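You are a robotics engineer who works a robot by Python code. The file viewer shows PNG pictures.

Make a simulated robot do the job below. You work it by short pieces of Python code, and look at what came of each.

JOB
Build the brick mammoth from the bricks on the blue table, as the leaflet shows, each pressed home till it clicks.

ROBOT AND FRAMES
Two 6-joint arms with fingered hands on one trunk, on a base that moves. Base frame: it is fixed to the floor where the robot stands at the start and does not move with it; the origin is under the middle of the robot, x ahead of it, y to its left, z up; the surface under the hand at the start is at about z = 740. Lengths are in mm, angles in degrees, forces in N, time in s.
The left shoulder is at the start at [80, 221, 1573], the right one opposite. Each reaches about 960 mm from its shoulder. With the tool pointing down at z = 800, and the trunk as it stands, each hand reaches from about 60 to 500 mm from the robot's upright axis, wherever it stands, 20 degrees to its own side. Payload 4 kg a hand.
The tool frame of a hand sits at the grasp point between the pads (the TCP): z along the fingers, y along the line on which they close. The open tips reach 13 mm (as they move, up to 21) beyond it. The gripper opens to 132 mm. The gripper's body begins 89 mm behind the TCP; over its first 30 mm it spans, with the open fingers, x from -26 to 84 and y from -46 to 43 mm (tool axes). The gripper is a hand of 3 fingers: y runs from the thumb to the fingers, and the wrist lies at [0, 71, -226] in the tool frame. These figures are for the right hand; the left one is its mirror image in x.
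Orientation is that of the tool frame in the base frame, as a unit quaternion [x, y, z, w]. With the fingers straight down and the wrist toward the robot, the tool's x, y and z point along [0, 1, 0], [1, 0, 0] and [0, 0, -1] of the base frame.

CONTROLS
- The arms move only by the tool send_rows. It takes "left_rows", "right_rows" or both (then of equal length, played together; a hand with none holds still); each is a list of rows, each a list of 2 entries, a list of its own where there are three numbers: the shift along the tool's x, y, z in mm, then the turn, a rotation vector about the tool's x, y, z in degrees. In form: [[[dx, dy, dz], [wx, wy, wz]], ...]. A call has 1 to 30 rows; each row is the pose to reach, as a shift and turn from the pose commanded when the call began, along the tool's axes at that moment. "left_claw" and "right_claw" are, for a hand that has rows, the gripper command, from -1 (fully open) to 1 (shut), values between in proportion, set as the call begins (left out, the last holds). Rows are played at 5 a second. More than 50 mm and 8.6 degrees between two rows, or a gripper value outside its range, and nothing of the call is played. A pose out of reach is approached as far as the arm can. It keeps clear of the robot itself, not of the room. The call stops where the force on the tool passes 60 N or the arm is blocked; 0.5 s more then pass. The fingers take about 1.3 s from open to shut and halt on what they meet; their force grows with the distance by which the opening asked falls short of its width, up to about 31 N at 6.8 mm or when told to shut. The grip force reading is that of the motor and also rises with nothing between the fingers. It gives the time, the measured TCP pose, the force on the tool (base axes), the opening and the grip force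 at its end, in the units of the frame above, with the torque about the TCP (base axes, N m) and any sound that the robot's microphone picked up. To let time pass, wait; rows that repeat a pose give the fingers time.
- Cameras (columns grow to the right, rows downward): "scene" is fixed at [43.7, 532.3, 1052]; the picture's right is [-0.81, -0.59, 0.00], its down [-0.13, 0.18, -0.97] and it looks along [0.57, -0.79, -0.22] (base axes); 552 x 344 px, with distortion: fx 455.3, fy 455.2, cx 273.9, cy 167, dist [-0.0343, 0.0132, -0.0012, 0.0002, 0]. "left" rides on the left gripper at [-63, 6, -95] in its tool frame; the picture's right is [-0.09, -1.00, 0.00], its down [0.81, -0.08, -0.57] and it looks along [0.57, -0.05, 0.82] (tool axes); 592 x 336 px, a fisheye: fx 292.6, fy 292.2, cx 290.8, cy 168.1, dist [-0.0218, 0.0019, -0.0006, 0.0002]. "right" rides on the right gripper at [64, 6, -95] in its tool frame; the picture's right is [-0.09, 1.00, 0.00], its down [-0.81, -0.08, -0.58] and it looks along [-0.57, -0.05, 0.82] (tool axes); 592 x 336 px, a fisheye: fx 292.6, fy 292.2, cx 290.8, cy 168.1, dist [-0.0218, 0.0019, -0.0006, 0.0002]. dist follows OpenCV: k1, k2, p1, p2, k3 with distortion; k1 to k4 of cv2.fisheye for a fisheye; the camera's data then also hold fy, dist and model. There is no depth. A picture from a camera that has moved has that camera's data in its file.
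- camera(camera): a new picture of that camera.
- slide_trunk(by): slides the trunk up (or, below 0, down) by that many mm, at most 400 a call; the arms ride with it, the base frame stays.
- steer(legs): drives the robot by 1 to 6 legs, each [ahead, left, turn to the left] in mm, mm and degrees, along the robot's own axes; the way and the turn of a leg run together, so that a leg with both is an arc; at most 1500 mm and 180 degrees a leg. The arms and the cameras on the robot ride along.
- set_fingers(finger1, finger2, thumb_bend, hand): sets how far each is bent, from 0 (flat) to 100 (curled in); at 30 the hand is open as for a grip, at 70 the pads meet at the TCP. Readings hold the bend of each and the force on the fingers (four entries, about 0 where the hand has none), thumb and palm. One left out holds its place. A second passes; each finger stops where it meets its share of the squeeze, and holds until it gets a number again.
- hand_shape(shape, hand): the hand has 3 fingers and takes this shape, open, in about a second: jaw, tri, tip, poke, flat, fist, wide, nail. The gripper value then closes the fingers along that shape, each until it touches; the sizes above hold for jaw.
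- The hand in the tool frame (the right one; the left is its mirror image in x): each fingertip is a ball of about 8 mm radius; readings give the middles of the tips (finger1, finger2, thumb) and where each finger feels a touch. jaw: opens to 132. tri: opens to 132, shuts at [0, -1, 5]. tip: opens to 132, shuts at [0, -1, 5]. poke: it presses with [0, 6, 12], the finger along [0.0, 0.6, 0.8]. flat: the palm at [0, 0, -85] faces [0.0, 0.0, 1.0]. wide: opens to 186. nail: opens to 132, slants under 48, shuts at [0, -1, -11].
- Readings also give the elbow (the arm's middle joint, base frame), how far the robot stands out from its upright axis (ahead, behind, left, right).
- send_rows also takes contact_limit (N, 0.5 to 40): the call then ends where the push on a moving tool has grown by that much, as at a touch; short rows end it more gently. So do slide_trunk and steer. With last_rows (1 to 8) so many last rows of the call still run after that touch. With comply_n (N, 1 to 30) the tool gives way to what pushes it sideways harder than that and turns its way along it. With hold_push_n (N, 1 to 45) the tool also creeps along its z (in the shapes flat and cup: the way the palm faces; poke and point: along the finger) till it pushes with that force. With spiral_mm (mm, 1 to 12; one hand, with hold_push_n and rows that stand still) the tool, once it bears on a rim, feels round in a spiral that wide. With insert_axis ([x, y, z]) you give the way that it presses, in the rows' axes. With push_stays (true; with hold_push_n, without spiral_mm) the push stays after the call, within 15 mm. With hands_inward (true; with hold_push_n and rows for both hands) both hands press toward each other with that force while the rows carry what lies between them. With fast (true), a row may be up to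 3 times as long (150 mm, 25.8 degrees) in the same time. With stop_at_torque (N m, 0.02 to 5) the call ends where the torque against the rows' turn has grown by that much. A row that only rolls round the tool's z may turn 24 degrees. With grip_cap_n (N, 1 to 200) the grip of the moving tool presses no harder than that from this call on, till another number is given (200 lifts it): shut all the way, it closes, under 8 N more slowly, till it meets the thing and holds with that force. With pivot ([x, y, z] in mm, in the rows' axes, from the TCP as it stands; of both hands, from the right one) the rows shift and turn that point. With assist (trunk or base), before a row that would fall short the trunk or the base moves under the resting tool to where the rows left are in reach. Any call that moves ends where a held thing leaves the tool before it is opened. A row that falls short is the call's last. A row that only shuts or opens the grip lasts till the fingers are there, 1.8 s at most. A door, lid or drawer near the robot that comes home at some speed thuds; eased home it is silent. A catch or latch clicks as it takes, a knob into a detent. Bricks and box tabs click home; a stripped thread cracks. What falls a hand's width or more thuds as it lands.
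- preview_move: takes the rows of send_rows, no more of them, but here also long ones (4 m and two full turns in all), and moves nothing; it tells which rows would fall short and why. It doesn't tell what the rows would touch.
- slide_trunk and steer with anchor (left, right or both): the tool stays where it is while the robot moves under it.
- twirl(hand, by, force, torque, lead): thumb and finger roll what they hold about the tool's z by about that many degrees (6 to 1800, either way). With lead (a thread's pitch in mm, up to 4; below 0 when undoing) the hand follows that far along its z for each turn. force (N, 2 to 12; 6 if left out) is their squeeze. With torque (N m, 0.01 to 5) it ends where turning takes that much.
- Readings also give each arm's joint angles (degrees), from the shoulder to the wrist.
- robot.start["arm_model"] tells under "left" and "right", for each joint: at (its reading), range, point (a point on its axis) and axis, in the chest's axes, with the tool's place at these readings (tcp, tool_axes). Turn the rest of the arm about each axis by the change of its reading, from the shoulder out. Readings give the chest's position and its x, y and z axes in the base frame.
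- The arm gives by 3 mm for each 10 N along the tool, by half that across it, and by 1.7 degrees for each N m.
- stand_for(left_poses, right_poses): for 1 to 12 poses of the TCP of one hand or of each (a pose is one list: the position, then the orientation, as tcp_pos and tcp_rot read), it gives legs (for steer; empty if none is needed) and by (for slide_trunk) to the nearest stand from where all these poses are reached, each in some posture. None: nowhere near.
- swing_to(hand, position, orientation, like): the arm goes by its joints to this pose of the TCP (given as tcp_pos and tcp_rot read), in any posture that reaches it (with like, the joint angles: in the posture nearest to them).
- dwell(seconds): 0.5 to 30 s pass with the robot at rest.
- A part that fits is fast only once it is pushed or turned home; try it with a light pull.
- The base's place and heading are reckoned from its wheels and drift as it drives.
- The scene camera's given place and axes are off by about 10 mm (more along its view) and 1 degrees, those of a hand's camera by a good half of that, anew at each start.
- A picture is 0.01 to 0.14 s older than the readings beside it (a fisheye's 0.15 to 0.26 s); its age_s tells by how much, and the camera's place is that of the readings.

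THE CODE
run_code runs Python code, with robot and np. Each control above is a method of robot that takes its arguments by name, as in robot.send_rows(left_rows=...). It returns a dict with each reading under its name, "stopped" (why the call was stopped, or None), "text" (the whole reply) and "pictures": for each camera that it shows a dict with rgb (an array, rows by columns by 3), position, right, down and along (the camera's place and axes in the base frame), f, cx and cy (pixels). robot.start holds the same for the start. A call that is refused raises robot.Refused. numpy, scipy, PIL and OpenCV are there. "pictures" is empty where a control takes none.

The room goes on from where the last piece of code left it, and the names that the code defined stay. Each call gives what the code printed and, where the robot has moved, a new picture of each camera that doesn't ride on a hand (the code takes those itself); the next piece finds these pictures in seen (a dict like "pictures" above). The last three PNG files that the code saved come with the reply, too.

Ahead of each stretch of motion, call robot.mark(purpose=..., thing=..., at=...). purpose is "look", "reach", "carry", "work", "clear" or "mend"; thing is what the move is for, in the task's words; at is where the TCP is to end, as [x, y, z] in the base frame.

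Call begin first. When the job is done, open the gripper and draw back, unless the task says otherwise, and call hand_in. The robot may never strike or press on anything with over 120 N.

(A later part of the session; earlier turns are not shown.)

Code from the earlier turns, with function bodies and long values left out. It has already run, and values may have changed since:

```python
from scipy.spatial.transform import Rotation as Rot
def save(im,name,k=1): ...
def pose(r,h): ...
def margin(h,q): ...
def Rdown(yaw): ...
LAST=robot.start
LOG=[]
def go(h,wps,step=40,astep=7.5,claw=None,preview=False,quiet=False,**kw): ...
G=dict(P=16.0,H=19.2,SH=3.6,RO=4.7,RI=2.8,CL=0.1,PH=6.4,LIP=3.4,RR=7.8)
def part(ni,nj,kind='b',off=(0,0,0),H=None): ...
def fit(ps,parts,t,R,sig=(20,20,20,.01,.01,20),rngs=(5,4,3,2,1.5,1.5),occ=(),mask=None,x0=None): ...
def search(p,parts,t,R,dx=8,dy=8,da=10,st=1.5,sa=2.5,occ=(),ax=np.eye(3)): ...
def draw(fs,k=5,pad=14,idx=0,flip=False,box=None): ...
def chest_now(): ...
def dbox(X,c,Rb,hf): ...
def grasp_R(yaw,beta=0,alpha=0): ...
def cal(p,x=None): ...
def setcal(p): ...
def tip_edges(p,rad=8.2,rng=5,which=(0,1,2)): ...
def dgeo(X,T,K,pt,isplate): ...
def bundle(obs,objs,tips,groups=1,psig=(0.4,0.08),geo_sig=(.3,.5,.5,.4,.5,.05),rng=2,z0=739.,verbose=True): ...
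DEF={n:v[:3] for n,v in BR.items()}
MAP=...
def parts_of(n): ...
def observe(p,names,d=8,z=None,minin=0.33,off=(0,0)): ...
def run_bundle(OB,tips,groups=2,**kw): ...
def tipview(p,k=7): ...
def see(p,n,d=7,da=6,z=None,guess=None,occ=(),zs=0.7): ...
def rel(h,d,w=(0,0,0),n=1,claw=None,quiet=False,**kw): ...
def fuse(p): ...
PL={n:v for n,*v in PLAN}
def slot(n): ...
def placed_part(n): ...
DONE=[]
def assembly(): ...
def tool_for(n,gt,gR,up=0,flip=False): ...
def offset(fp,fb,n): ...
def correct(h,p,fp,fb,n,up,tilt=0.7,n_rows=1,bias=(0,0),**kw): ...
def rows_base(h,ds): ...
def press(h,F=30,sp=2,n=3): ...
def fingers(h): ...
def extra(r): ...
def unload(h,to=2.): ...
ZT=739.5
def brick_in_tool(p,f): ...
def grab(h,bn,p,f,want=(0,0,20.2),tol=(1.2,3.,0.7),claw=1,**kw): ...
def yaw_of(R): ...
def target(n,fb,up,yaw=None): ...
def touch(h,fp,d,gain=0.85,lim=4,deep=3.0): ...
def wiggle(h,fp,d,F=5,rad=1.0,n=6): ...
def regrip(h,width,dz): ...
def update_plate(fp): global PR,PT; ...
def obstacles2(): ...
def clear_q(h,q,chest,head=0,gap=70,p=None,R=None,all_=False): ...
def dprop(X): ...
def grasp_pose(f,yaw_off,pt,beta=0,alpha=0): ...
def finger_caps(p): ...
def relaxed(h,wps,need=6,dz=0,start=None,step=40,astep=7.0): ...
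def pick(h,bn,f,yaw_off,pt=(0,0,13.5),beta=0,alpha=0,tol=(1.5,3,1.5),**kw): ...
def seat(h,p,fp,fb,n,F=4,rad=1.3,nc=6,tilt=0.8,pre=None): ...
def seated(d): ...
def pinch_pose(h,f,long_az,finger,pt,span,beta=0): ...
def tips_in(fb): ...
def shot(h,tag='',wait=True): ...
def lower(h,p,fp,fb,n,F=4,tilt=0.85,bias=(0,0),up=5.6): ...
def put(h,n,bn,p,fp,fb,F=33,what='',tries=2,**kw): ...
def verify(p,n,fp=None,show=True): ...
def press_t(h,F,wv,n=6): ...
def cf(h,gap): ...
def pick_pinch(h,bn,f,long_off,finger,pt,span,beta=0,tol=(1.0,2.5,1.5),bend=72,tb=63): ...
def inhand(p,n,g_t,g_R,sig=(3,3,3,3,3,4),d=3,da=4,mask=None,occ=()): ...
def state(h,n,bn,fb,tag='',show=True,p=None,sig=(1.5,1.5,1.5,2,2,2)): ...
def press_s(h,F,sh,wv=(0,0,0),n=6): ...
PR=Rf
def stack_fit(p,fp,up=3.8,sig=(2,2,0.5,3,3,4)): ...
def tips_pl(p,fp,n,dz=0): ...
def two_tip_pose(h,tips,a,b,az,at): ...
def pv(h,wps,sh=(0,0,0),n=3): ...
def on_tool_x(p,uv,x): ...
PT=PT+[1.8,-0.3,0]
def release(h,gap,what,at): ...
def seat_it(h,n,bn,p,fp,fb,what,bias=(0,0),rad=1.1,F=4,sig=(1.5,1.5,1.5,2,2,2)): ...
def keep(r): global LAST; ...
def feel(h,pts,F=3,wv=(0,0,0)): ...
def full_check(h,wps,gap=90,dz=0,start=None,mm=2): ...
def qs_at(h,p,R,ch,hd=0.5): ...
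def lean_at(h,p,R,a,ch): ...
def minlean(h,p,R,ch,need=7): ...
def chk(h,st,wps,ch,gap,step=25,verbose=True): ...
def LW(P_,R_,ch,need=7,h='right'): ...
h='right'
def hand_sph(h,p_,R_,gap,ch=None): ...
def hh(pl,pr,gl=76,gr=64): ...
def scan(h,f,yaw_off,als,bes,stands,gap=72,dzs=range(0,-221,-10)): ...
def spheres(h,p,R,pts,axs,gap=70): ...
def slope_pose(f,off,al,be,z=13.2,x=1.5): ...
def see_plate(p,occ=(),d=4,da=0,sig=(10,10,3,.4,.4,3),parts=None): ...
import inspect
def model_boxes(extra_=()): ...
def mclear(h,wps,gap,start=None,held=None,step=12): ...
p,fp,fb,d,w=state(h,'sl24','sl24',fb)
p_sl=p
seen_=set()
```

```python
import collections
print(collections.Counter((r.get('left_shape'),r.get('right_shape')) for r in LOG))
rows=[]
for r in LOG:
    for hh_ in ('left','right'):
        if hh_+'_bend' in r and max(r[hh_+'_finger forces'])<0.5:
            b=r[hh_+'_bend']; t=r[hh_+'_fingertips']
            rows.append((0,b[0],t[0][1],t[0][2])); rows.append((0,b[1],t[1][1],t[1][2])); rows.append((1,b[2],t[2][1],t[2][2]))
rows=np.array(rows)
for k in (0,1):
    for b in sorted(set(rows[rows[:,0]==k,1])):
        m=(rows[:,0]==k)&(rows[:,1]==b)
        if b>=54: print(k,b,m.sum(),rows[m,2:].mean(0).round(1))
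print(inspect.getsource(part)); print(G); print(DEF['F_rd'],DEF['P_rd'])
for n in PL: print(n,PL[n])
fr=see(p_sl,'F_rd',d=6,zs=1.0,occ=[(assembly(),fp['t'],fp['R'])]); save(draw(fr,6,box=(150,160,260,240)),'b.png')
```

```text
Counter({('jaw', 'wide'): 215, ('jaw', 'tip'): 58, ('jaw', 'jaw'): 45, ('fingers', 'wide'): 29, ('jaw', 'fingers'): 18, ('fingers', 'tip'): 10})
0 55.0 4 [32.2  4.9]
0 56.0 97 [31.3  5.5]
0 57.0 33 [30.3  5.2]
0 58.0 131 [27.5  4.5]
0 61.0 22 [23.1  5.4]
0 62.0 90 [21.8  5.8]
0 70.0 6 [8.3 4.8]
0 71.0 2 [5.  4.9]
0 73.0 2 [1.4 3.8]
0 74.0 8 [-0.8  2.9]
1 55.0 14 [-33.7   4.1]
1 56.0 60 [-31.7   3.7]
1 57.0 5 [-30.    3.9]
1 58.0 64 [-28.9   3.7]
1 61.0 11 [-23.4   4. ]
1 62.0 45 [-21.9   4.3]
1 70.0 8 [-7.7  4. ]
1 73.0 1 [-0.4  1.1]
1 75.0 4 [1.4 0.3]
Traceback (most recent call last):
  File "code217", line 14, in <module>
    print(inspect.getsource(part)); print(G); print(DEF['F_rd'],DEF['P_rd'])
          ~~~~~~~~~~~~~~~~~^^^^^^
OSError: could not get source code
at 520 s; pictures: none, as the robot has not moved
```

```python
s_=set()
for r in LOG:
    if r.get('right_shape')=='tip':
        k=tuple(r['right_bend'])
        if k not in s_: s_.add(k); print(r['t'],r['right_bend'],r['right_finger_gap'],r['right_fingertips'],r['right_finger forces'])
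print(G); print(DEF['F_rd'],DEF['P_rd'])
for n in PL: print(n,PL[n])
fr=see(p_sl,'F_rd',d=6,zs=1.0,occ=[(assembly(),fp['t'],fp['R'])]); save(draw(fr,6,box=(150,160,260,240)),'b.png')
```

```text
91.8 [31.0, 31.0, 31.0] 130.1 [[11.9, 72.2, 5.2], [-12.3, 73.1, 5.4], [-0.5, -74.0, 3.7]] [0.1, 0.0, 0.0, 0.0, 0.0, 0.1]
93.8 [30.0, 30.0, 31.0] 130.5 [[11.6, 74.3, 5.5], [-12.3, 73.1, 5.4], [0.3, -74.3, 4.0]] [0.0, 0.1, 0.0, 0.0, 0.0, 0.0]
96.2 [56.0, 56.0, 56.0] 47.3 [[12.2, 31.4, 4.2], [-12.1, 31.9, 5.1], [-0.5, -32.9, 3.9]] [0.0, 0.0, 0.1, 0.0, 0.0, 0.0]
104.1 [68.0, 60.0, 63.0] 25.7 [[11.7, 13.0, 2.6], [-11.5, 24.8, 5.1], [-1.0, -16.0, 1.6]] [9.8, 16.6, 0.1, 0.0, 18.2, 0.0]
106.4 [69.0, 60.0, 63.0] 24.8 [[12.2, 12.0, 2.2], [-12.1, 23.6, 4.6], [-1.0, -16.0, 1.6]] [9.4, 22.0, 0.0, 0.0, 26.2, 0.0]
107.9 [69.0, 60.0, 64.0] 24.1 [[11.7, 12.3, 3.5], [-12.1, 23.6, 4.6], [-1.0, -16.0, 1.6]] [9.2, 22.8, 0.0, 0.0, 26.2, 0.0]
113.1 [70.0, 62.0, 64.0] 23.0 [[12.2, 9.6, 2.8], [-11.2, 22.6, 4.1], [-0.1, -16.7, 2.7]] [6.7, 24.2, 0.0, 0.1, 25.0, 0.0]
113.9 [69.0, 62.0, 64.0] 23.5 [[12.2, 9.6, 2.8], [-11.2, 22.6, 4.1], [-0.1, -16.7, 2.7]] [6.7, 24.4, 0.0, 0.0, 25.2, 0.1]
116.0 [69.0, 61.0, 64.0] 24.1 [[11.9, 10.5, 2.8], [-11.2, 22.6, 4.1], [0.1, -17.4, 1.7]] [6.4, 24.7, 0.0, 0.0, 25.2, 0.0]
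117.4 [71.0, 60.0, 64.0] 26.8 [[12.1, 9.8, 0.8], [-11.4, 25.0, 4.1], [-0.7, -15.1, 1.5]] [10.0, 21.8, 0.1, 0.0, 38.7, 0.0]
118.2 [70.0, 60.0, 64.0] 26.7 [[12.1, 9.8, 0.8], [-11.4, 25.0, 4.1], [-0.7, -15.1, 1.5]] [10.4, 20.4, 0.1, 0.1, 28.2, 0.1]
120.8 [57.0, 55.0, 57.0] 45.5 [[11.9, 28.7, 4.4], [-12.0, 32.6, 4.3], [-0.7, -28.8, 3.0]] [0.0, 0.0, 0.0, 0.1, 0.3, 0.0]
123.2 [47.0, 47.0, 46.0] 77.8 [[11.8, 47.1, 4.9], [-11.8, 46.3, 6.0], [0.2, -47.7, 3.8]] [0.0, 0.1, 0.0, 0.0, 0.1, 0.0]
126.4 [53.0, 53.0, 51.0] 56.9 [[12.4, 37.3, 5.0], [-11.5, 37.5, 5.2], [-0.4, -37.6, 2.7]] [15.7, 15.3, 0.0, 0.0, 31.0, 0.0]
135.0 [47.0, 47.0, 47.0] 76.9 [[11.9, 47.8, 4.7], [-12.5, 45.6, 4.9], [0.4, -47.7, 3.9]] [0.1, 0.0, 0.0, 0.1, 0.0, 0.0]
138.0 [46.0, 47.0, 47.0] 76.9 [[11.9, 47.8, 4.7], [-12.5, 45.6, 4.9], [0.4, -47.7, 3.9]] [0.1, 0.0, 0.0, 0.1, 0.0, 0.0]
{'P': 16.0, 'H': 19.2, 'SH': 4.4, 'RO': 4.7, 'RI': 2.8, 'CL': 0.3, 'PH': 6.4, 'LIP': 6.2, 'RR': 7.8}
(1, 1, 'r') (1, 1, 'r')
grey1 ['grey', 1, 1, 2, 4, 0, 'b', 2]
grey2 ['grey', 5, 1, 2, 4, 0, 'b', 2]
sl22 ['brown', 9, 2, 2, 2, 0, 's+', 2]
br24a ['brown', 1, 1, 2, 4, 1, 'b', 3]
br24b ['brown', 5, 1, 2, 4, 1, 'b', 3]
br12a ['brown', 9, 2, 1, 2, 1, 'b', 3]
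br28a ['brown', 1, 1, 8, 2, 2, 'b', 4]
br28b ['brown', 1, 3, 8, 2, 2, 'b', 4]
br12b ['brown', 9, 2, 1, 2, 2, 'b', 5]
br23 ['brown', 7, 2, 3, 2, 3, 'b', 5]
wh1 ['white', 5, 1, 6, 1, 3, 'b', 6]
wh2 ['white', 5, 4, 6, 1, 3, 'b', 6]
tan22 ['tan', 5, 2, 2, 2, 3, 'b', 7]
br24c ['brown', 3, 1, 2, 4, 3, 'b', 7]
or1 ['orange', 1, 1, 2, 4, 3, 's-', 7]
black ['black', 7, 1, 2, 4, 4, 'b', 8]
tan24 ['tan', 5, 1, 2, 4, 4, 'b', 8]
or2 ['orange', 3, 1, 2, 4, 4, 's-', 8]
sl24 ['brown', 7, 1, 2, 4, 5, 's+', 9]
or3 ['orange', 5, 1, 2, 4, 5, 's-', 9]
rd1 ['white', 10, 1, 1, 1, 4, 'r', 10]
rd2 ['white', 10, 4, 1, 1, 4, 'r', 10]
F_rd: t=[ 431.84 -275.17  739.48] yaw=0.00 dx=[ 0.54  0.83 -0.02  0.    0.   -0.  ] sd=[0.63 0.75 1.   0.2  0.2  0.01] med=0.17 inl=0.51 n=50
at 520 s; pictures: b.png
```

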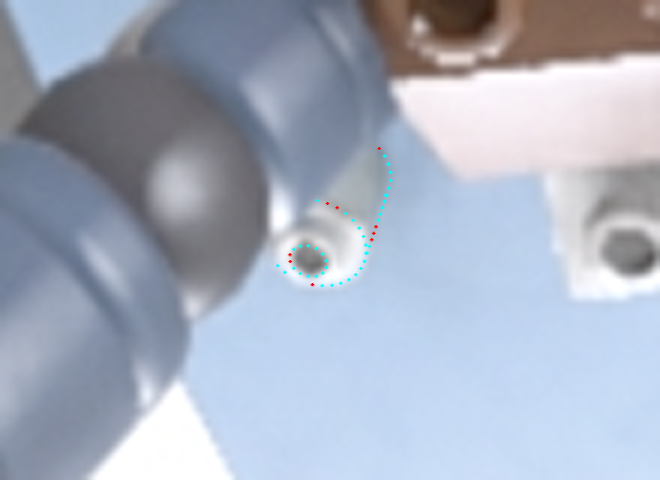

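```python
MAP['F_rd']=(431.8,-275.2,0.)
ch,hd=chest_now(); print(ch)
for yw in (-50,-30,-9,10,30,50):
    T,R,want=grasp_pose(fr,yw,(0,0,14),0,0)
    q=qs_at(h,T,R,ch); q1=qs_at(h,T+[0,0,45],R,ch); q2=qs_at(h,T+[30,0,100],R,ch)
    fm=lambda q: None if q is None else (q.round().astype(int).tolist(),int(margin(h,q)))
    print(yw,fm(q),fm(q1),fm(q2))
for n in ('rd1','rd2'):
    c=PT+PR@slot(n); print(n,c,[ (yw,fm(qs_at(h,c+[0,0,19],Rdown(yw),ch))) for yw in (-30,-9,10)])
def round_pose(c,yw,hgt=14,y0=2.7,beta=0,alpha=0):
    """tool pose for the V grip on a round brick whose foot is at c"""
    R=grasp_R(yw,beta,alpha); T=np.array(c,float)+[0,0,hgt]-R@[0,y0,4.6]; return T,R,R.T@(np.array(c,float)-T)
T,Rg,want=round_pose([431.8,-275.2,ZT],-9); print(T,want)
p0,R0=pose(LAST,h)
wps=[(p0+PR@[14,0,0]+[0,0,16],R0),((505,-262,872),Rdown(-9)),((455,-280,838),Rdown(-9)),(T+[0,0,40],Rg)]
wps=[(np.array(a,float),b) for a,b in wps]
full_check(h,wps+[(T,Rg)],gap=80); mclear(h,wps+[(T,Rg)],80); r=go(h,wps+[(T,Rg)],preview=True)
```

```text
[ 373.9 -192.5 1582.3]
-50 ([-72, -29, 0, 78, 57, -41, 80], 35) ([-72, -34, 0, 90, 51, -45, 88], 31) ([-55, -37, 0, 102, 45, -62, 84], 28)
-30 ([-67, -26, 0, 77, 50, -57, 66], 39) ([-67, -31, 0, 89, 47, -62, 73], 34) ([-54, -34, 0, 101, 41, -76, 71], 31)
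-9 ([-67, -23, 0, 75, 42, -69, 55], 39) ([-67, -28, 0, 88, 41, -75, 60], 37) ([-57, -31, 0, 100, 36, -88, 59], 26)
10 ([-71, -21, 0, 74, 35, -78, 46], 36) ([-71, -25, 0, 86, 35, -84, 50], 30) ([-61, -28, 0, 98, 31, -97, 48], 18)
30 ([-76, -18, 0, 72, 28, -85, 36], 30) ([-76, -23, 0, 85, 28, -92, 40], 22) ([-67, -26, 0, 97, 24, -104, 36], 10)
50 ([-82, -16, 0, 71, 20, -90, 26], 24) ([-82, -21, 0, 83, 20, -98, 28], 17) ([-73, -24, 0, 96, 16, -109, 24], 5)
rd1 [ 497.76 -243.86  822.7 ] [(-30, ([-50, -27, 0, 94, 40, -79, 69], 35)), (-9, ([-53, -23, 0, 92, 35, -91, 56], 24)), (10, ([-57, -21, 0, 91, 29, -99, 44], 16))]
rd2 [ 545.12 -251.63  822.7 ] [(-30, ([-38, -23, 0, 92, 37, -87, 61], 27)), (-9, ([-42, -20, 0, 90, 30, -97, 48], 17)), (10, ([-46, -17, 0, 88, 23, -104, 35], 10))]
[ 429.13 -274.78  758.1 ] [ 0.   2.7 18.6]
right 23/83le 19/88le 22/99le 29/113le 37/116le 38/106fo 38/100fo | last q [-68. -23.   0.  75.  43. -69.  56.] OK
model clearance [6, 6, 6, 3, 8, 17, 24, 21, 17, 17, 17, 16, 15, 14, 13, 13, 12, 11, 2, 0]
7 every row is in reach
right fingertips at the last pose, as now bent (base frame): [[467.0, -269.0, 743.0], [464.0, -293.0, 743.0], [392.0, -269.0, 745.0]]
at 520 s; pictures: scene
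```

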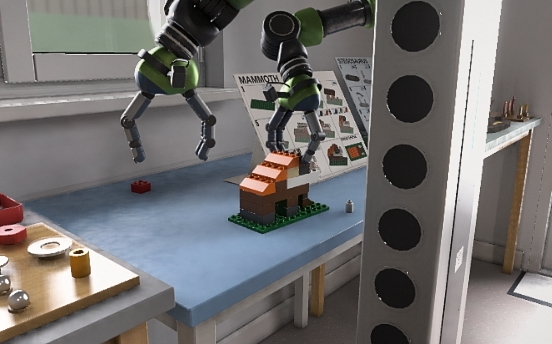

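```python
release(h,80,'brown 2x4 slope',[512,-250,880])
p0,R0=pose(LAST,h)
w1=[(p0+PR@[14,0,0]+[0,0,16],R0),(np.array([512,-255,876.]),Rdown(-9))]
w2=[(np.array([455,-280,840.]),Rdown(-9)),(T+[0,0,36],Rg)]
mclear(h,w1,80); mclear(h,w2+[(T,Rg)],50,start=w1[-1])
go(h,w1,step=25,quiet=True)
robot.mark(purpose='reach',thing='white round brick',at=T.tolist())
go(h,w2,step=30,claw=cf(h,34))
p=shot(h,'F_rd_pre'); f=see(p,'F_rd',d=4,zs=1.0); save(draw(f,3,box=(100,0,492,336)),'a.png')
```

```text
t=521.1 right pos=[ 528.4 -207.5  859.8] yaw=-9.9 z=[0.057, 0.084, -0.995] F=[-1.8, 0.7, 3.0] M=[-0.04, -0.1, 0.0] gap=57.8 grip=30.9 q=[-53.5, -21.4, 0.0, 95.1, 35.4, -88.6, 56.0] stop=None
model clearance [6, 6, 8, 6, 11, 15]
model clearance [16, 21, 22, 19, 14, 14, 16, 15, 14, 13, 14, 12, 11, 3, 0]
t=525.8 right pos=[ 429.2 -275.7  792. ] yaw=-9.1 z=[-0.0, -0.003, -1.0] F=[-0.3, 0.4, 0.3] M=[0.01, 0.01, 0.0] gap=34.0 grip=0.1 q=[-71.0, -27.0, 0.0, 85.1, 41.8, -71.8, 61.8] stop=None
F_rd: t=[ 432.56 -275.5   739.24] yaw=-0.00 dx=[-0.24 -0.3  -0.26 -0.01  0.01 -0.  ] sd=[0.19 0.43 0.87 0.2  0.2  0.01] med=0.27 inl=0.53 n=83
at 526 s; pictures: scene, a.png
```

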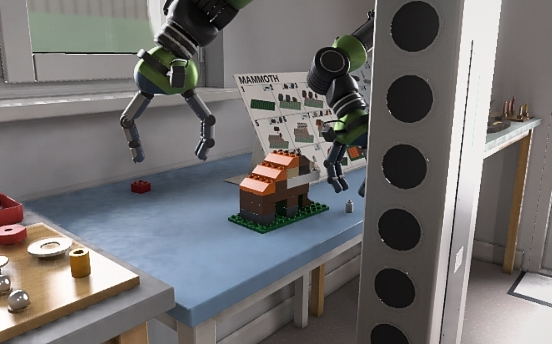

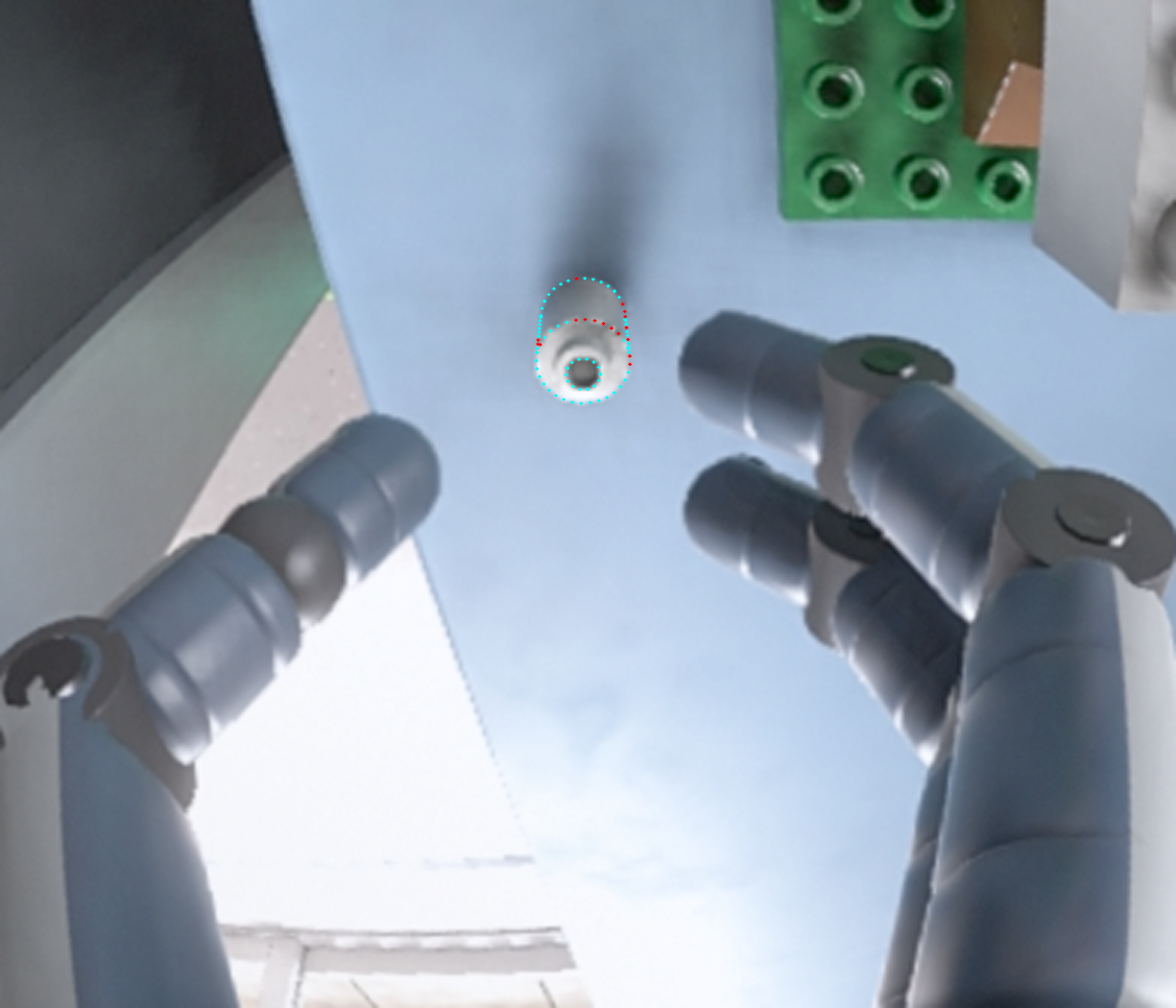

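```python
c=np.array([*f['t'][:2],ZT])
for yw in (-9,-20,-30,-40,5):
    T,Rg,want=round_pose(c,yw)
    X,r_=hand_sph(h,T,Rg,34); B=model_boxes(); D=np.array([dbox(X,*b)-r_ for b in B]); k=np.unravel_index(D.argmin(),D.shape)
    print(yw,round(D.min(),1),(['plate']+DONE)[k[0]],(Rg.T@(X[k[1]]-T)).round(0),r_[k[1]])
```

```text
-9 5.6 plate [10. 26.  5.] 8.5
-20 7.2 plate [10. 27.  5.] 8.5
-30 3.2 sl24 [  67.    8. -108.] 20.0
-40 -3.6 sl24 [  67.    8. -108.] 20.0
5 5.1 wh1 [ 10.  47. -49.] 12.0
at 526 s; pictures: none, as the robot has not moved
```

```python
T,Rg,want=round_pose(c,-15)
e=pose(LAST,h)[0]-p['tcp'][0]
go(h,[(T+e,Rg)],step=18)
p=shot(h,'F_rd_down'); f2=see(p,'F_rd',d=3,zs=1.0); gt,gR=brick_in_tool(p,f2); print(want, gt-want); save(draw(f2,5,box=(170,60,430,260)),'a.png')
```

```text
t=527.5 right pos=[ 428.4 -275.1  756.7] yaw=-14.7 z=[0.003, 0.002, -1.0] F=[0.0, -0.2, 0.9] M=[0.0, -0.02, 0.04] gap=34.5 grip=0.0 q=[-71.2, -24.1, 0.0, 75.8, 45.5, -63.6, 60.7] stop=None
F_rd: t=[ 431.92 -275.63  738.75] yaw=-0.00 dx=[ 0.12 -0.43 -0.75 -0.01  0.01 -0.  ] sd=[0.2  0.43 0.69 0.2  0.19 0.01] med=0.36 inl=0.56 n=83
brick in tool [ 0.71  3.22 17.34]
[ 0.   2.7 18.6] [ 0.71  0.52 -1.26]
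at 528 s; pictures: scene, a.png
```

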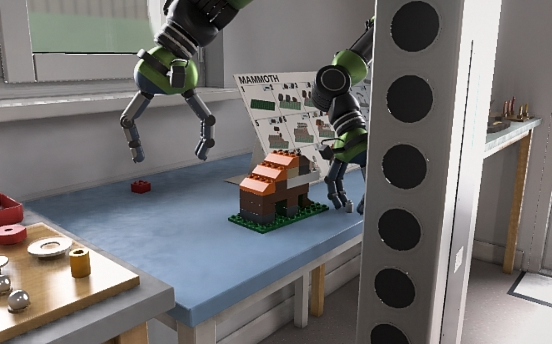

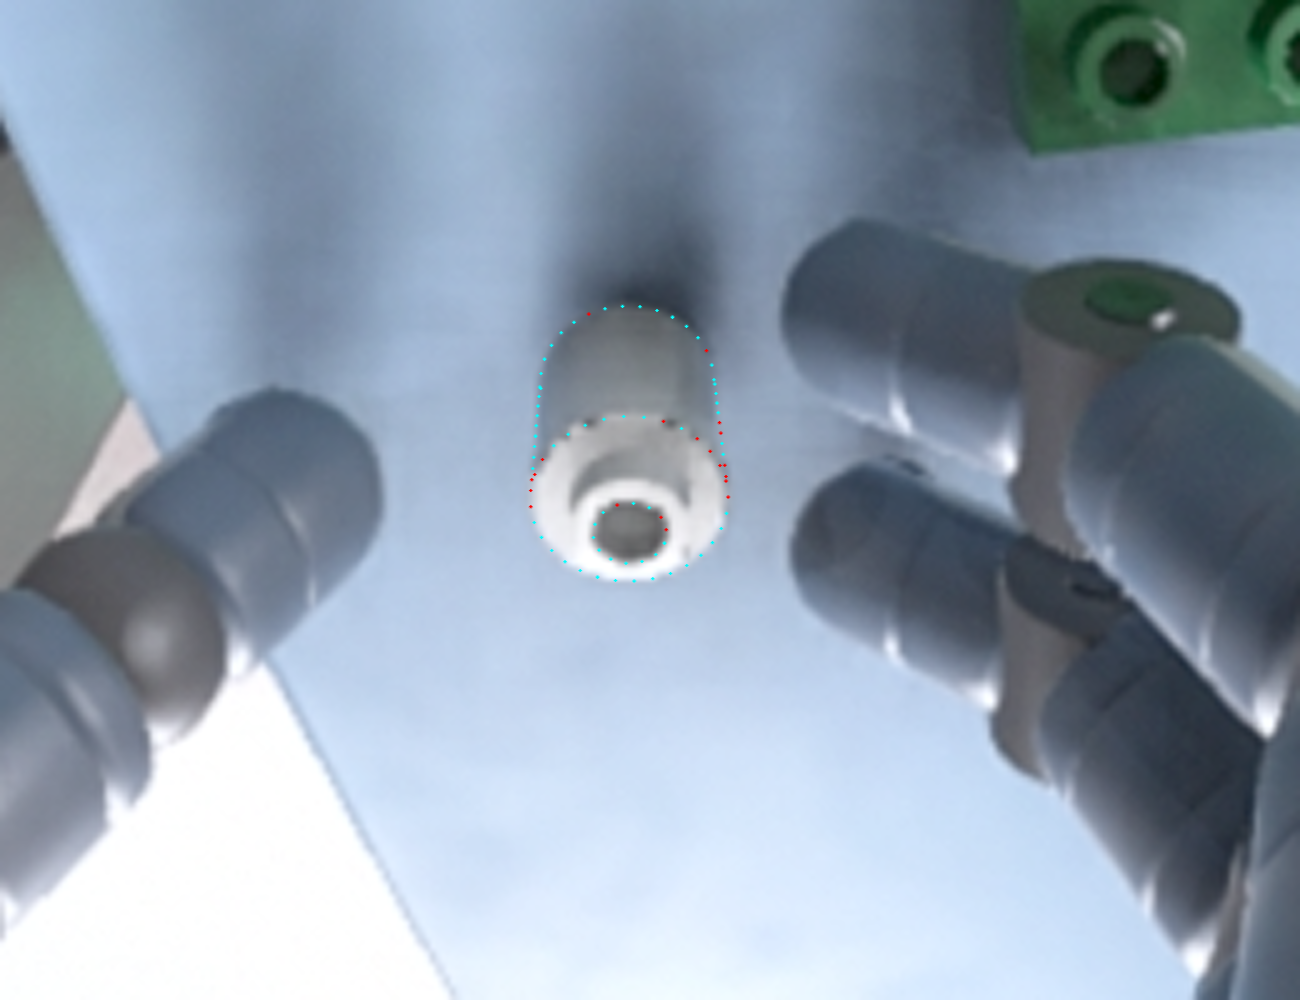

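```python
R=p['tcp'][1]
r=rel(h,R@[0.5,0,-1.0],claw=1,grip_cap_n=7); extra(r); fingers(h)
p=shot(h,'F_rd_grip'); fingers(h); fb=inhand(p,'F_rd',np.array([0,3,18.]),gR,d=2.3,sig=(3,3,2,3,3,.01)); tips_in(fb); save(draw(fb,5,box=(170,60,430,260)),'a.png')
```

```text
t=528.8 right pos=[ 428.6 -273.7  757.8] yaw=-14.7 z=[0.003, 0.002, -1.0] F=[-0.3, -1.0, -0.7] M=[0.0, 0.03, 0.0] gap=18.3 grip=0.1 q=[-71.4, -24.1, 0.0, 76.0, 45.5, -63.5, 60.9] stop=None
   tips [[12.3, 16.3, 5.9], [-11.6, 15.9, 5.3], [0.9, -18.7, 3.6]] bend [65.0, 65.0, 64.0] ff [0.0, 0.1, 0.0, 0.0, 0.1, 0.0] touch None
   tips [[12.6, 9.0, 4.9], [-11.5, 8.4, 5.4], [0.1, -14.6, 4.6]] bend [69.0, 69.0, 66.0] ff [1.8, 1.9, 0.0, 0.0, 4.0, 0.0] touch [[5.8, 6.2, 5.0], [-6.1, 5.4, 5.3], [-0.3, -6.9, 3.7]]
in hand F_rd: t=[-0.25 -0.04 18.22] tilt=[0.09 0.66] yaw=0.06 sd=[0.51 0.81 1.13 1.21 1.1  0.01] med=0.27 inl=0.65 n=55
tips in brick [[11.9, 9.9, 13.5], [5.2, -13.2, 12.7], [-14.1, 3.9, 13.6]]
at 530 s; pictures: scene, a.png
```

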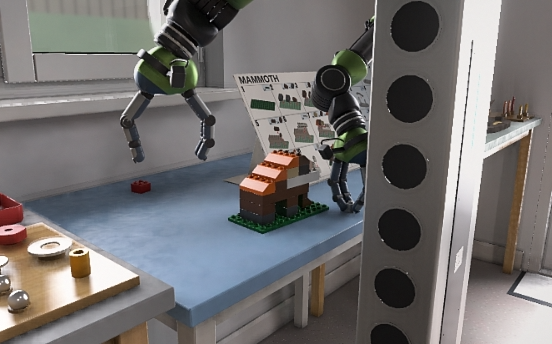

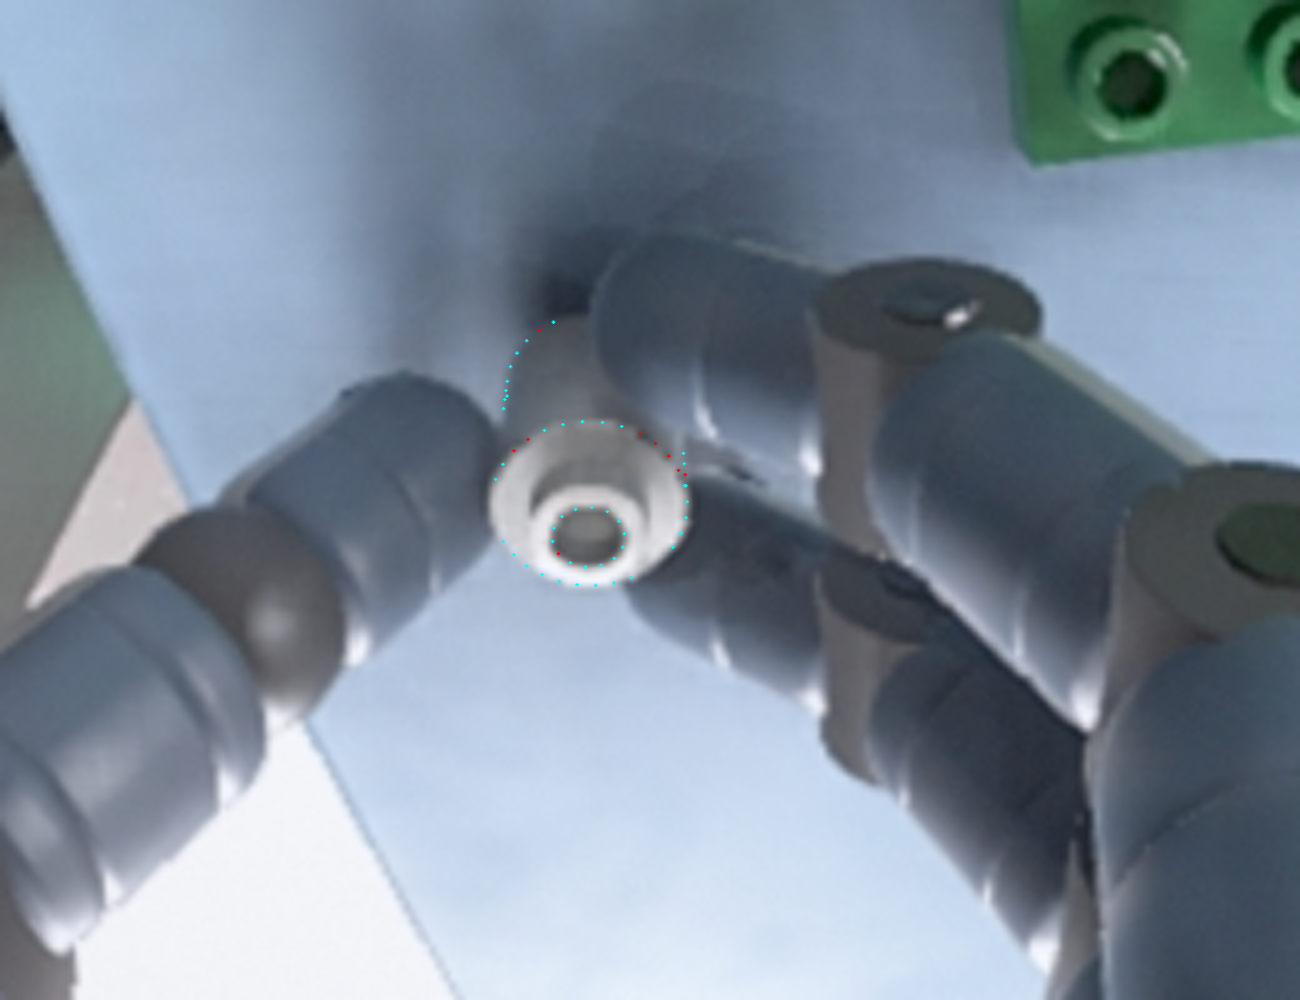

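```python
def round_target(n,fb,up,yw):
    """tool pose that holds the round brick upright over its stud"""
    R=Rdown(yw); a=R@fb['gR'][:,2]; ax=np.cross(a,[0,0,1.]); R=Rot.from_rotvec(ax).as_matrix()@R
    return PT+PR@slot(n)+[0,0,up]-R@fb['gt'],R
Tp,Rp=round_target('rd2',fb,7.5,-9.3); print(Tp,Rp[:,2])
p0,R0=pose(LAST,h)
heldr=np.array([[7.8*np.cos(a),7.8*np.sin(a),z] for a in np.linspace(0,6.28,9) for z in (0,19.2)])@fb['gR'].T+fb['gt']
wps=[(p0+[-2,-2,30],R0),(np.array([440,-285,828.]),Rdown(-12)),(np.array([490,-278,862.]),Rp),(Tp+PR@[6,-4,0]+[0,0,9],Rp),(Tp+PR@[1.5,0,0],Rp)]
full_check(h,wps,gap=10); mclear(h,wps,10,held=heldr); r=go(h,wps,preview=True)
```

```text
[ 545.11 -251.66  848.42] [ 0.    0.02 -1.  ]
right 38/136fo 36/144fo 33/146le 25/132le 19/113le 16/86le 17/73le | last q [-41. -21.   0.  92.  31. -98.  47.] OK
model clearance [18, 20, 22, 26, 26, 26, 28, 24, 20, 19, 22, 25, 20, 18, 15, 12, 8, 3]
7 every row is in reach
right fingertips at the last pose, as now bent (base frame): [[557.0, -243.0, 844.0], [553.0, -266.0, 843.0], [533.0, -251.0, 845.0]]
at 530 s; pictures: scene
```

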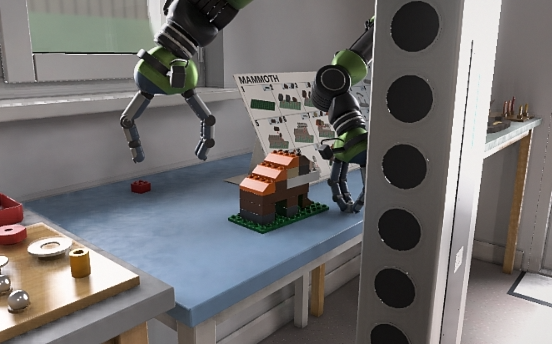

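```python
robot.mark(purpose='carry',thing='white round brick',at=(Tp-[0,0,7.5]).tolist())
go(h,wps,step=28,grip_cap_n=10); fingers(h)
def state_r(n,bn,fb,tag=''):
    p=shot(h,tag); tp,R=p['tcp']
    fp=see_plate(p,occ=[(parts_of(bn),tp+R@fb['gt'],R@fb['gR'])]); oc=[(assembly(),fp['t'],fp['R'])]
    g=inhand(p,bn,fb['gt'],fb['gR'],d=1.5,occ=oc,sig=(1,1.5,1,2,2,.01))
    d,w=offset(fp,g,n); w[2]=0
    save(draw([fp,g],5,box=(170,40,430,240)),'a.png'); return p,fp,g,d,w
p,fp,fb,d,w=state_r('rd2','F_rd',fb,'rd2_over'); tips_in(fb)
```

```text
t=531.9 right pos=[ 546.6 -252.4  848.6] yaw=-9.3 z=[-0.0, 0.013, -1.0] F=[-0.5, -0.5, -0.5] M=[0.04, 0.01, 0.0] gap=7.2 grip=11.0 q=[-42.0, -20.6, 0.0, 92.3, 31.2, -97.6, 48.3] stop=None
   tips [[12.4, 8.2, 4.7], [-11.9, 6.9, 4.8], [-0.9, -10.8, 1.9]] bend [70.0, 70.0, 67.0] ff [4.8, 4.6, 0.0, 0.0, 6.3, 0.1] touch [[7.0, 6.3, 7.2], [-7.0, 6.2, 7.9], [0.4, -4.7, 3.8]]
plate: t=[ 534.43 -176.18  741.04] yaw=-99.34 dx=[-0.25  0.51  1.54  0.26  0.5  -0.03] sd=[0.13 0.18 0.14 0.09 0.06 0.08] med=0.24 inl=0.56 n=833
in hand F_rd: t=[ 0.54  1.44 18.14] tilt=[0.77 0.12] yaw=5.39 sd=[0.39 0.7  0.89 1.56 1.37 0.01] med=0.36 inl=0.25 n=36
offset i,j,up [0.57 1.65 7.07] turn [  0.1   -0.49 -75.27]
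tips in brick [[9.4, 9.5, 13.7], [1.9, -13.6, 13.2], [-12.4, 1.5, 16.1]]
at 532 s; pictures: scene, a.png
```

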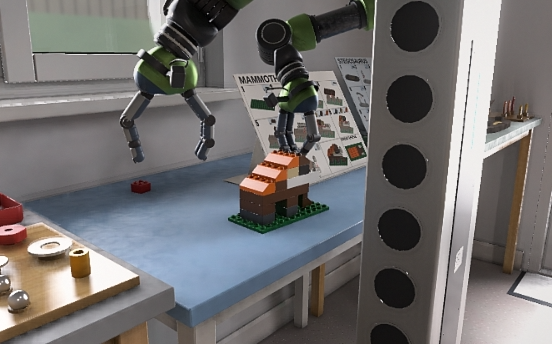

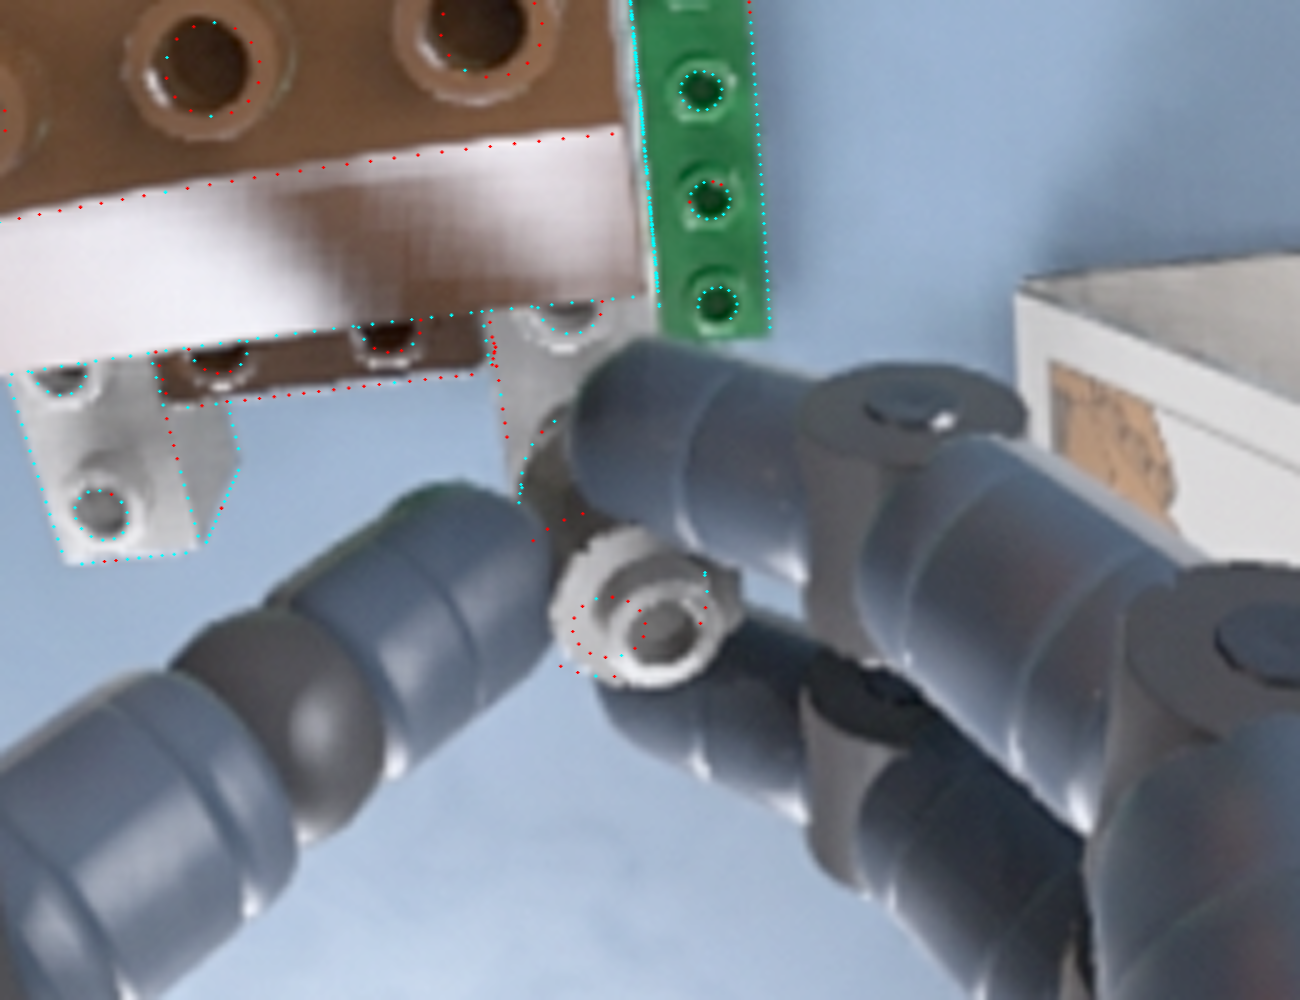

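```python
def fit_round(p,bn,fp,g0,tilts=np.arange(-24,25,4),show=True):
    tp,R=p['tcp']; oc=[(assembly(),fp['t'],fp['R'])] if fp else (); best=[]
    for a in tilts:
        gR=np.array([[1,0,0],[0,-1,0],[0,0,-1.]]); gR=Rot.from_euler('x',a,degrees=True).as_matrix()@gR
        t=np.array(g0,float)-gR@[0,0,13.5]
        t2,Rb=search(p,parts_of(bn),tp+R@t,R@gR,2,3,0,0.75,1.5,ax=R@gR,occ=oc)
        f=fit(p,parts_of(bn),t2,Rb,sig=(1.5,2,1.5,3,3,.01),rngs=(3,2,1.5,1.5),occ=oc); f['gt']=R.T@(f['t']-tp); f['gR']=R.T@f['R']; best.append(f)
    best.sort(key=lambda f:-f['inl'])
    for f in best[:4]: print('gt',f['gt'].round(2),'axis in tool',np.degrees(f['gR'][:2,2]).round(1),'inl',round(f['inl'],2),'med',round(f['med'],2),'n',f['n'],'sd',f['sd'])
    if show: save(draw(best[0],8,box=(230,90,360,200)),'b.png')
    return best[0]
fb=fit_round(p,'F_rd',fp,(0,2.5,4.5))
fingers(h)
```

```text
gt [-0.62  0.85 17.93] axis in tool [ 0.3 11.8] inl 0.68 med 0.25 n 33 sd [0.54 0.75 1.11 1.48 1.38 0.01]
gt [-1.01  0.27 17.84] axis in tool [ 1.3 13.5] inl 0.63 med 0.32 n 32 sd [0.62 0.75 1.14 1.51 1.62 0.01]
gt [-0.33  1.35 17.88] axis in tool [-0.2 10.5] inl 0.58 med 0.28 n 33 sd [0.54 0.79 1.12 1.56 1.39 0.01]
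gt [-0.07 -1.93 17.25] axis in tool [-0.7 18.9] inl 0.45 med 0.48 n 36 sd [0.84 0.94 1.24 1.94 2.08 0.01]
   tips [[12.4, 8.2, 4.7], [-11.9, 6.9, 4.8], [-0.9, -10.8, 1.9]] bend [70.0, 70.0, 67.0] ff [4.8, 4.6, 0.1, 0.0, 6.2, 0.1] touch [[6.8, 6.5, 7.2], [-6.3, 6.7, 6.4], [0.5, -4.5, 4.5]]
at 532 s; pictures: b.png
```

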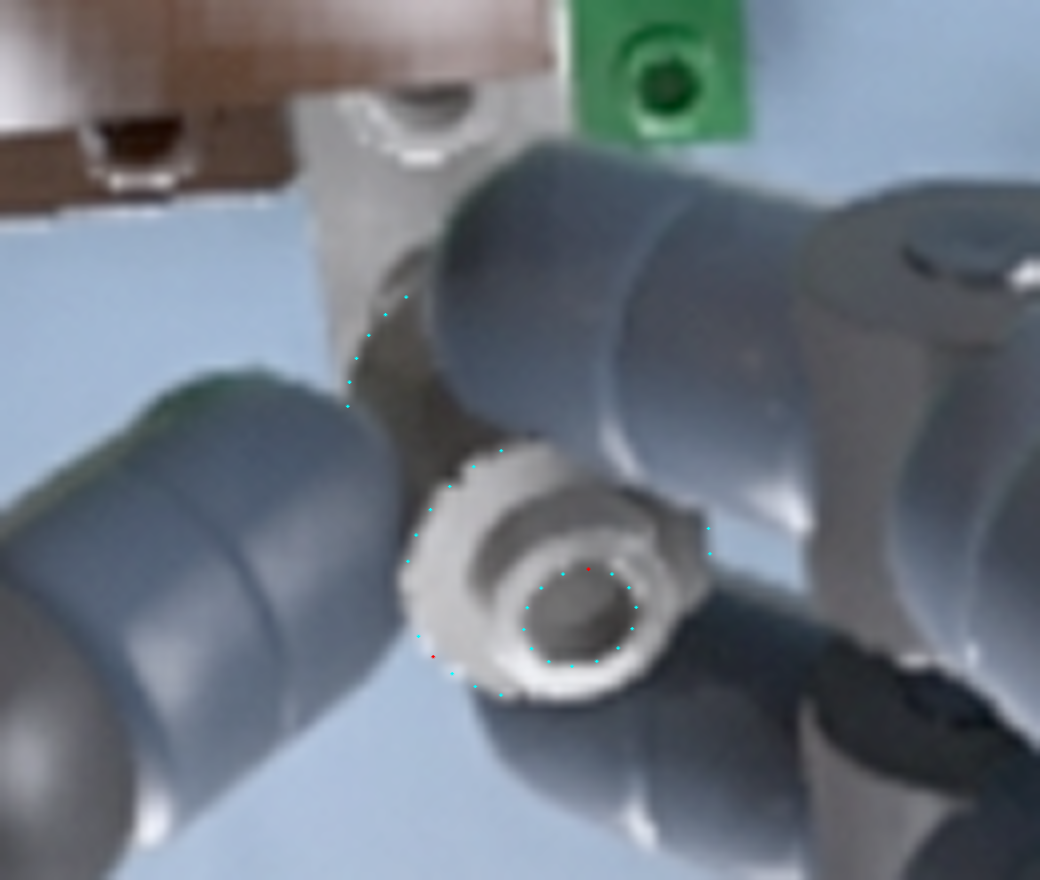

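```python
def offset_r(fp,fb,n):
    d=fp['R'].T@(fb['t']-fp['t'])-slot(n); a=fp['R'].T@fb['R'][:,2]; w=np.degrees(np.cross([0,0,1.],a)); print('offset i,j,up',d.round(2),'lean',w.round(1)); return d,w
def correct_r(p,fp,fb,n,up,k=1.,n_rows=2,bias=(0,0),**kw):
    d,w=offset_r(fp,fb,n); wv=-k*fp['R']@w; dv=-fp['R']@(d-[bias[0],bias[1],up]); tp,R=p['tcp']; r_=fb['t']-tp
    dv=dv-(Rot.from_rotvec(np.radians(wv)).apply(r_)-r_); return dv,wv
def state_r(n,bn,fb,tag='',tilts=None):
    p=shot(h,tag); tp,R=p['tcp']
    fp=see_plate(p,occ=[(parts_of(bn),tp+R@fb['gt'],R@fb['gR'])]); a0=np.degrees(fb['gR'][1,2])
    g=fit_round(p,bn,fp,fb['gt']+fb['gR']@[0,0,13.5],tilts=a0+np.array([-6,-3,0,3,6]) if tilts is None else tilts,show=False)
    d,w=offset_r(fp,g,n); save(draw([fp,g],5,box=(170,40,430,240)),'a.png'); fingers(h); return p,fp,g,d,w
update_plate(fp)
dv,wv=correct_r(p,fp,fb,'rd2',6.3); print(dv,wv)
p0,R0=pose(LAST,h); w1=[(p0+dv,Rot.from_rotvec(np.radians(wv)).as_matrix()@R0)]
full_check(h,w1,gap=8); mclear(h,w1,8)
robot.mark(purpose='work',thing='white round brick',at=(p0+dv-[0,0,6.3]).tolist())
rel(h,dv,wv,n=3)
p,fp,fb,d,w=state_r('rd2','F_rd',fb,'rd2_up')
```

```text
offset i,j,up [1.72 1.06 7.27] lean [-11.5   0.3   0. ]
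[-4.26  2.54 -1.47] [ -2.14 -11.26  -0.03]
right 19/75le 25/79le 29/80le | last q [-53. -24.   0.  96.  26. -86.  57.] OK
model clearance [6, 4, 4]
t=533.6 right pos=[ 542.8 -250.2  848.8] yaw=-9.4 z=[0.196, -0.022, -0.98] F=[0.1, -0.7, -0.1] M=[-0.06, 0.02, -0.01] gap=7.2 grip=10.0 q=[-54.5, -24.8, 0.0, 96.7, 25.9, -85.3, 58.7] stop=None
plate: t=[ 533.76 -176.85  739.3 ] yaw=-99.22 dx=[-0.67  0.13  1.3  -0.19  0.23  0.12] sd=[0.31 0.32 0.18 0.15 0.15 0.1 ] med=0.38 inl=0.46 n=482
gt [-0.52  0.87 18.03] axis in tool [-0.5 12.2] inl 0.66 med 0.21 n 34 sd [0.47 0.91 1.09 1.71 1.38 0.01]
gt [-0.34  1.15 18.03] axis in tool [-0.9 11.4] inl 0.65 med 0.26 n 33 sd [0.43 0.95 1.11 1.81 1.3  0.01]
gt [-0.54 -0.01 17.73] axis in tool [-0.2 14.6] inl 0.58 med 0.26 n 34 sd [0.66 0.89 1.14 1.63 1.82 0.01]
gt [ 0.04 -1.13 17.4 ] axis in tool [-1.4 17.6] inl 0.54 med 0.29 n 35 sd [0.61 0.86 1.14 1.59 1.73 0.01]
offset i,j,up [0.58 0.83 8.03] lean [-0.8  1.3  0. ]
   tips [[12.4, 8.2, 4.7], [-11.9, 6.9, 4.8], [-0.9, -10.8, 1.9]] bend [70.0, 70.0, 67.0] ff [5.0, 4.8, 0.0, 0.0, 6.4, 0.0] touch [[7.1, 6.4, 7.1], [-7.3, 5.6, 7.1], [0.0, -3.3, 3.6]]
at 534 s; pictures: scene, a.png
```

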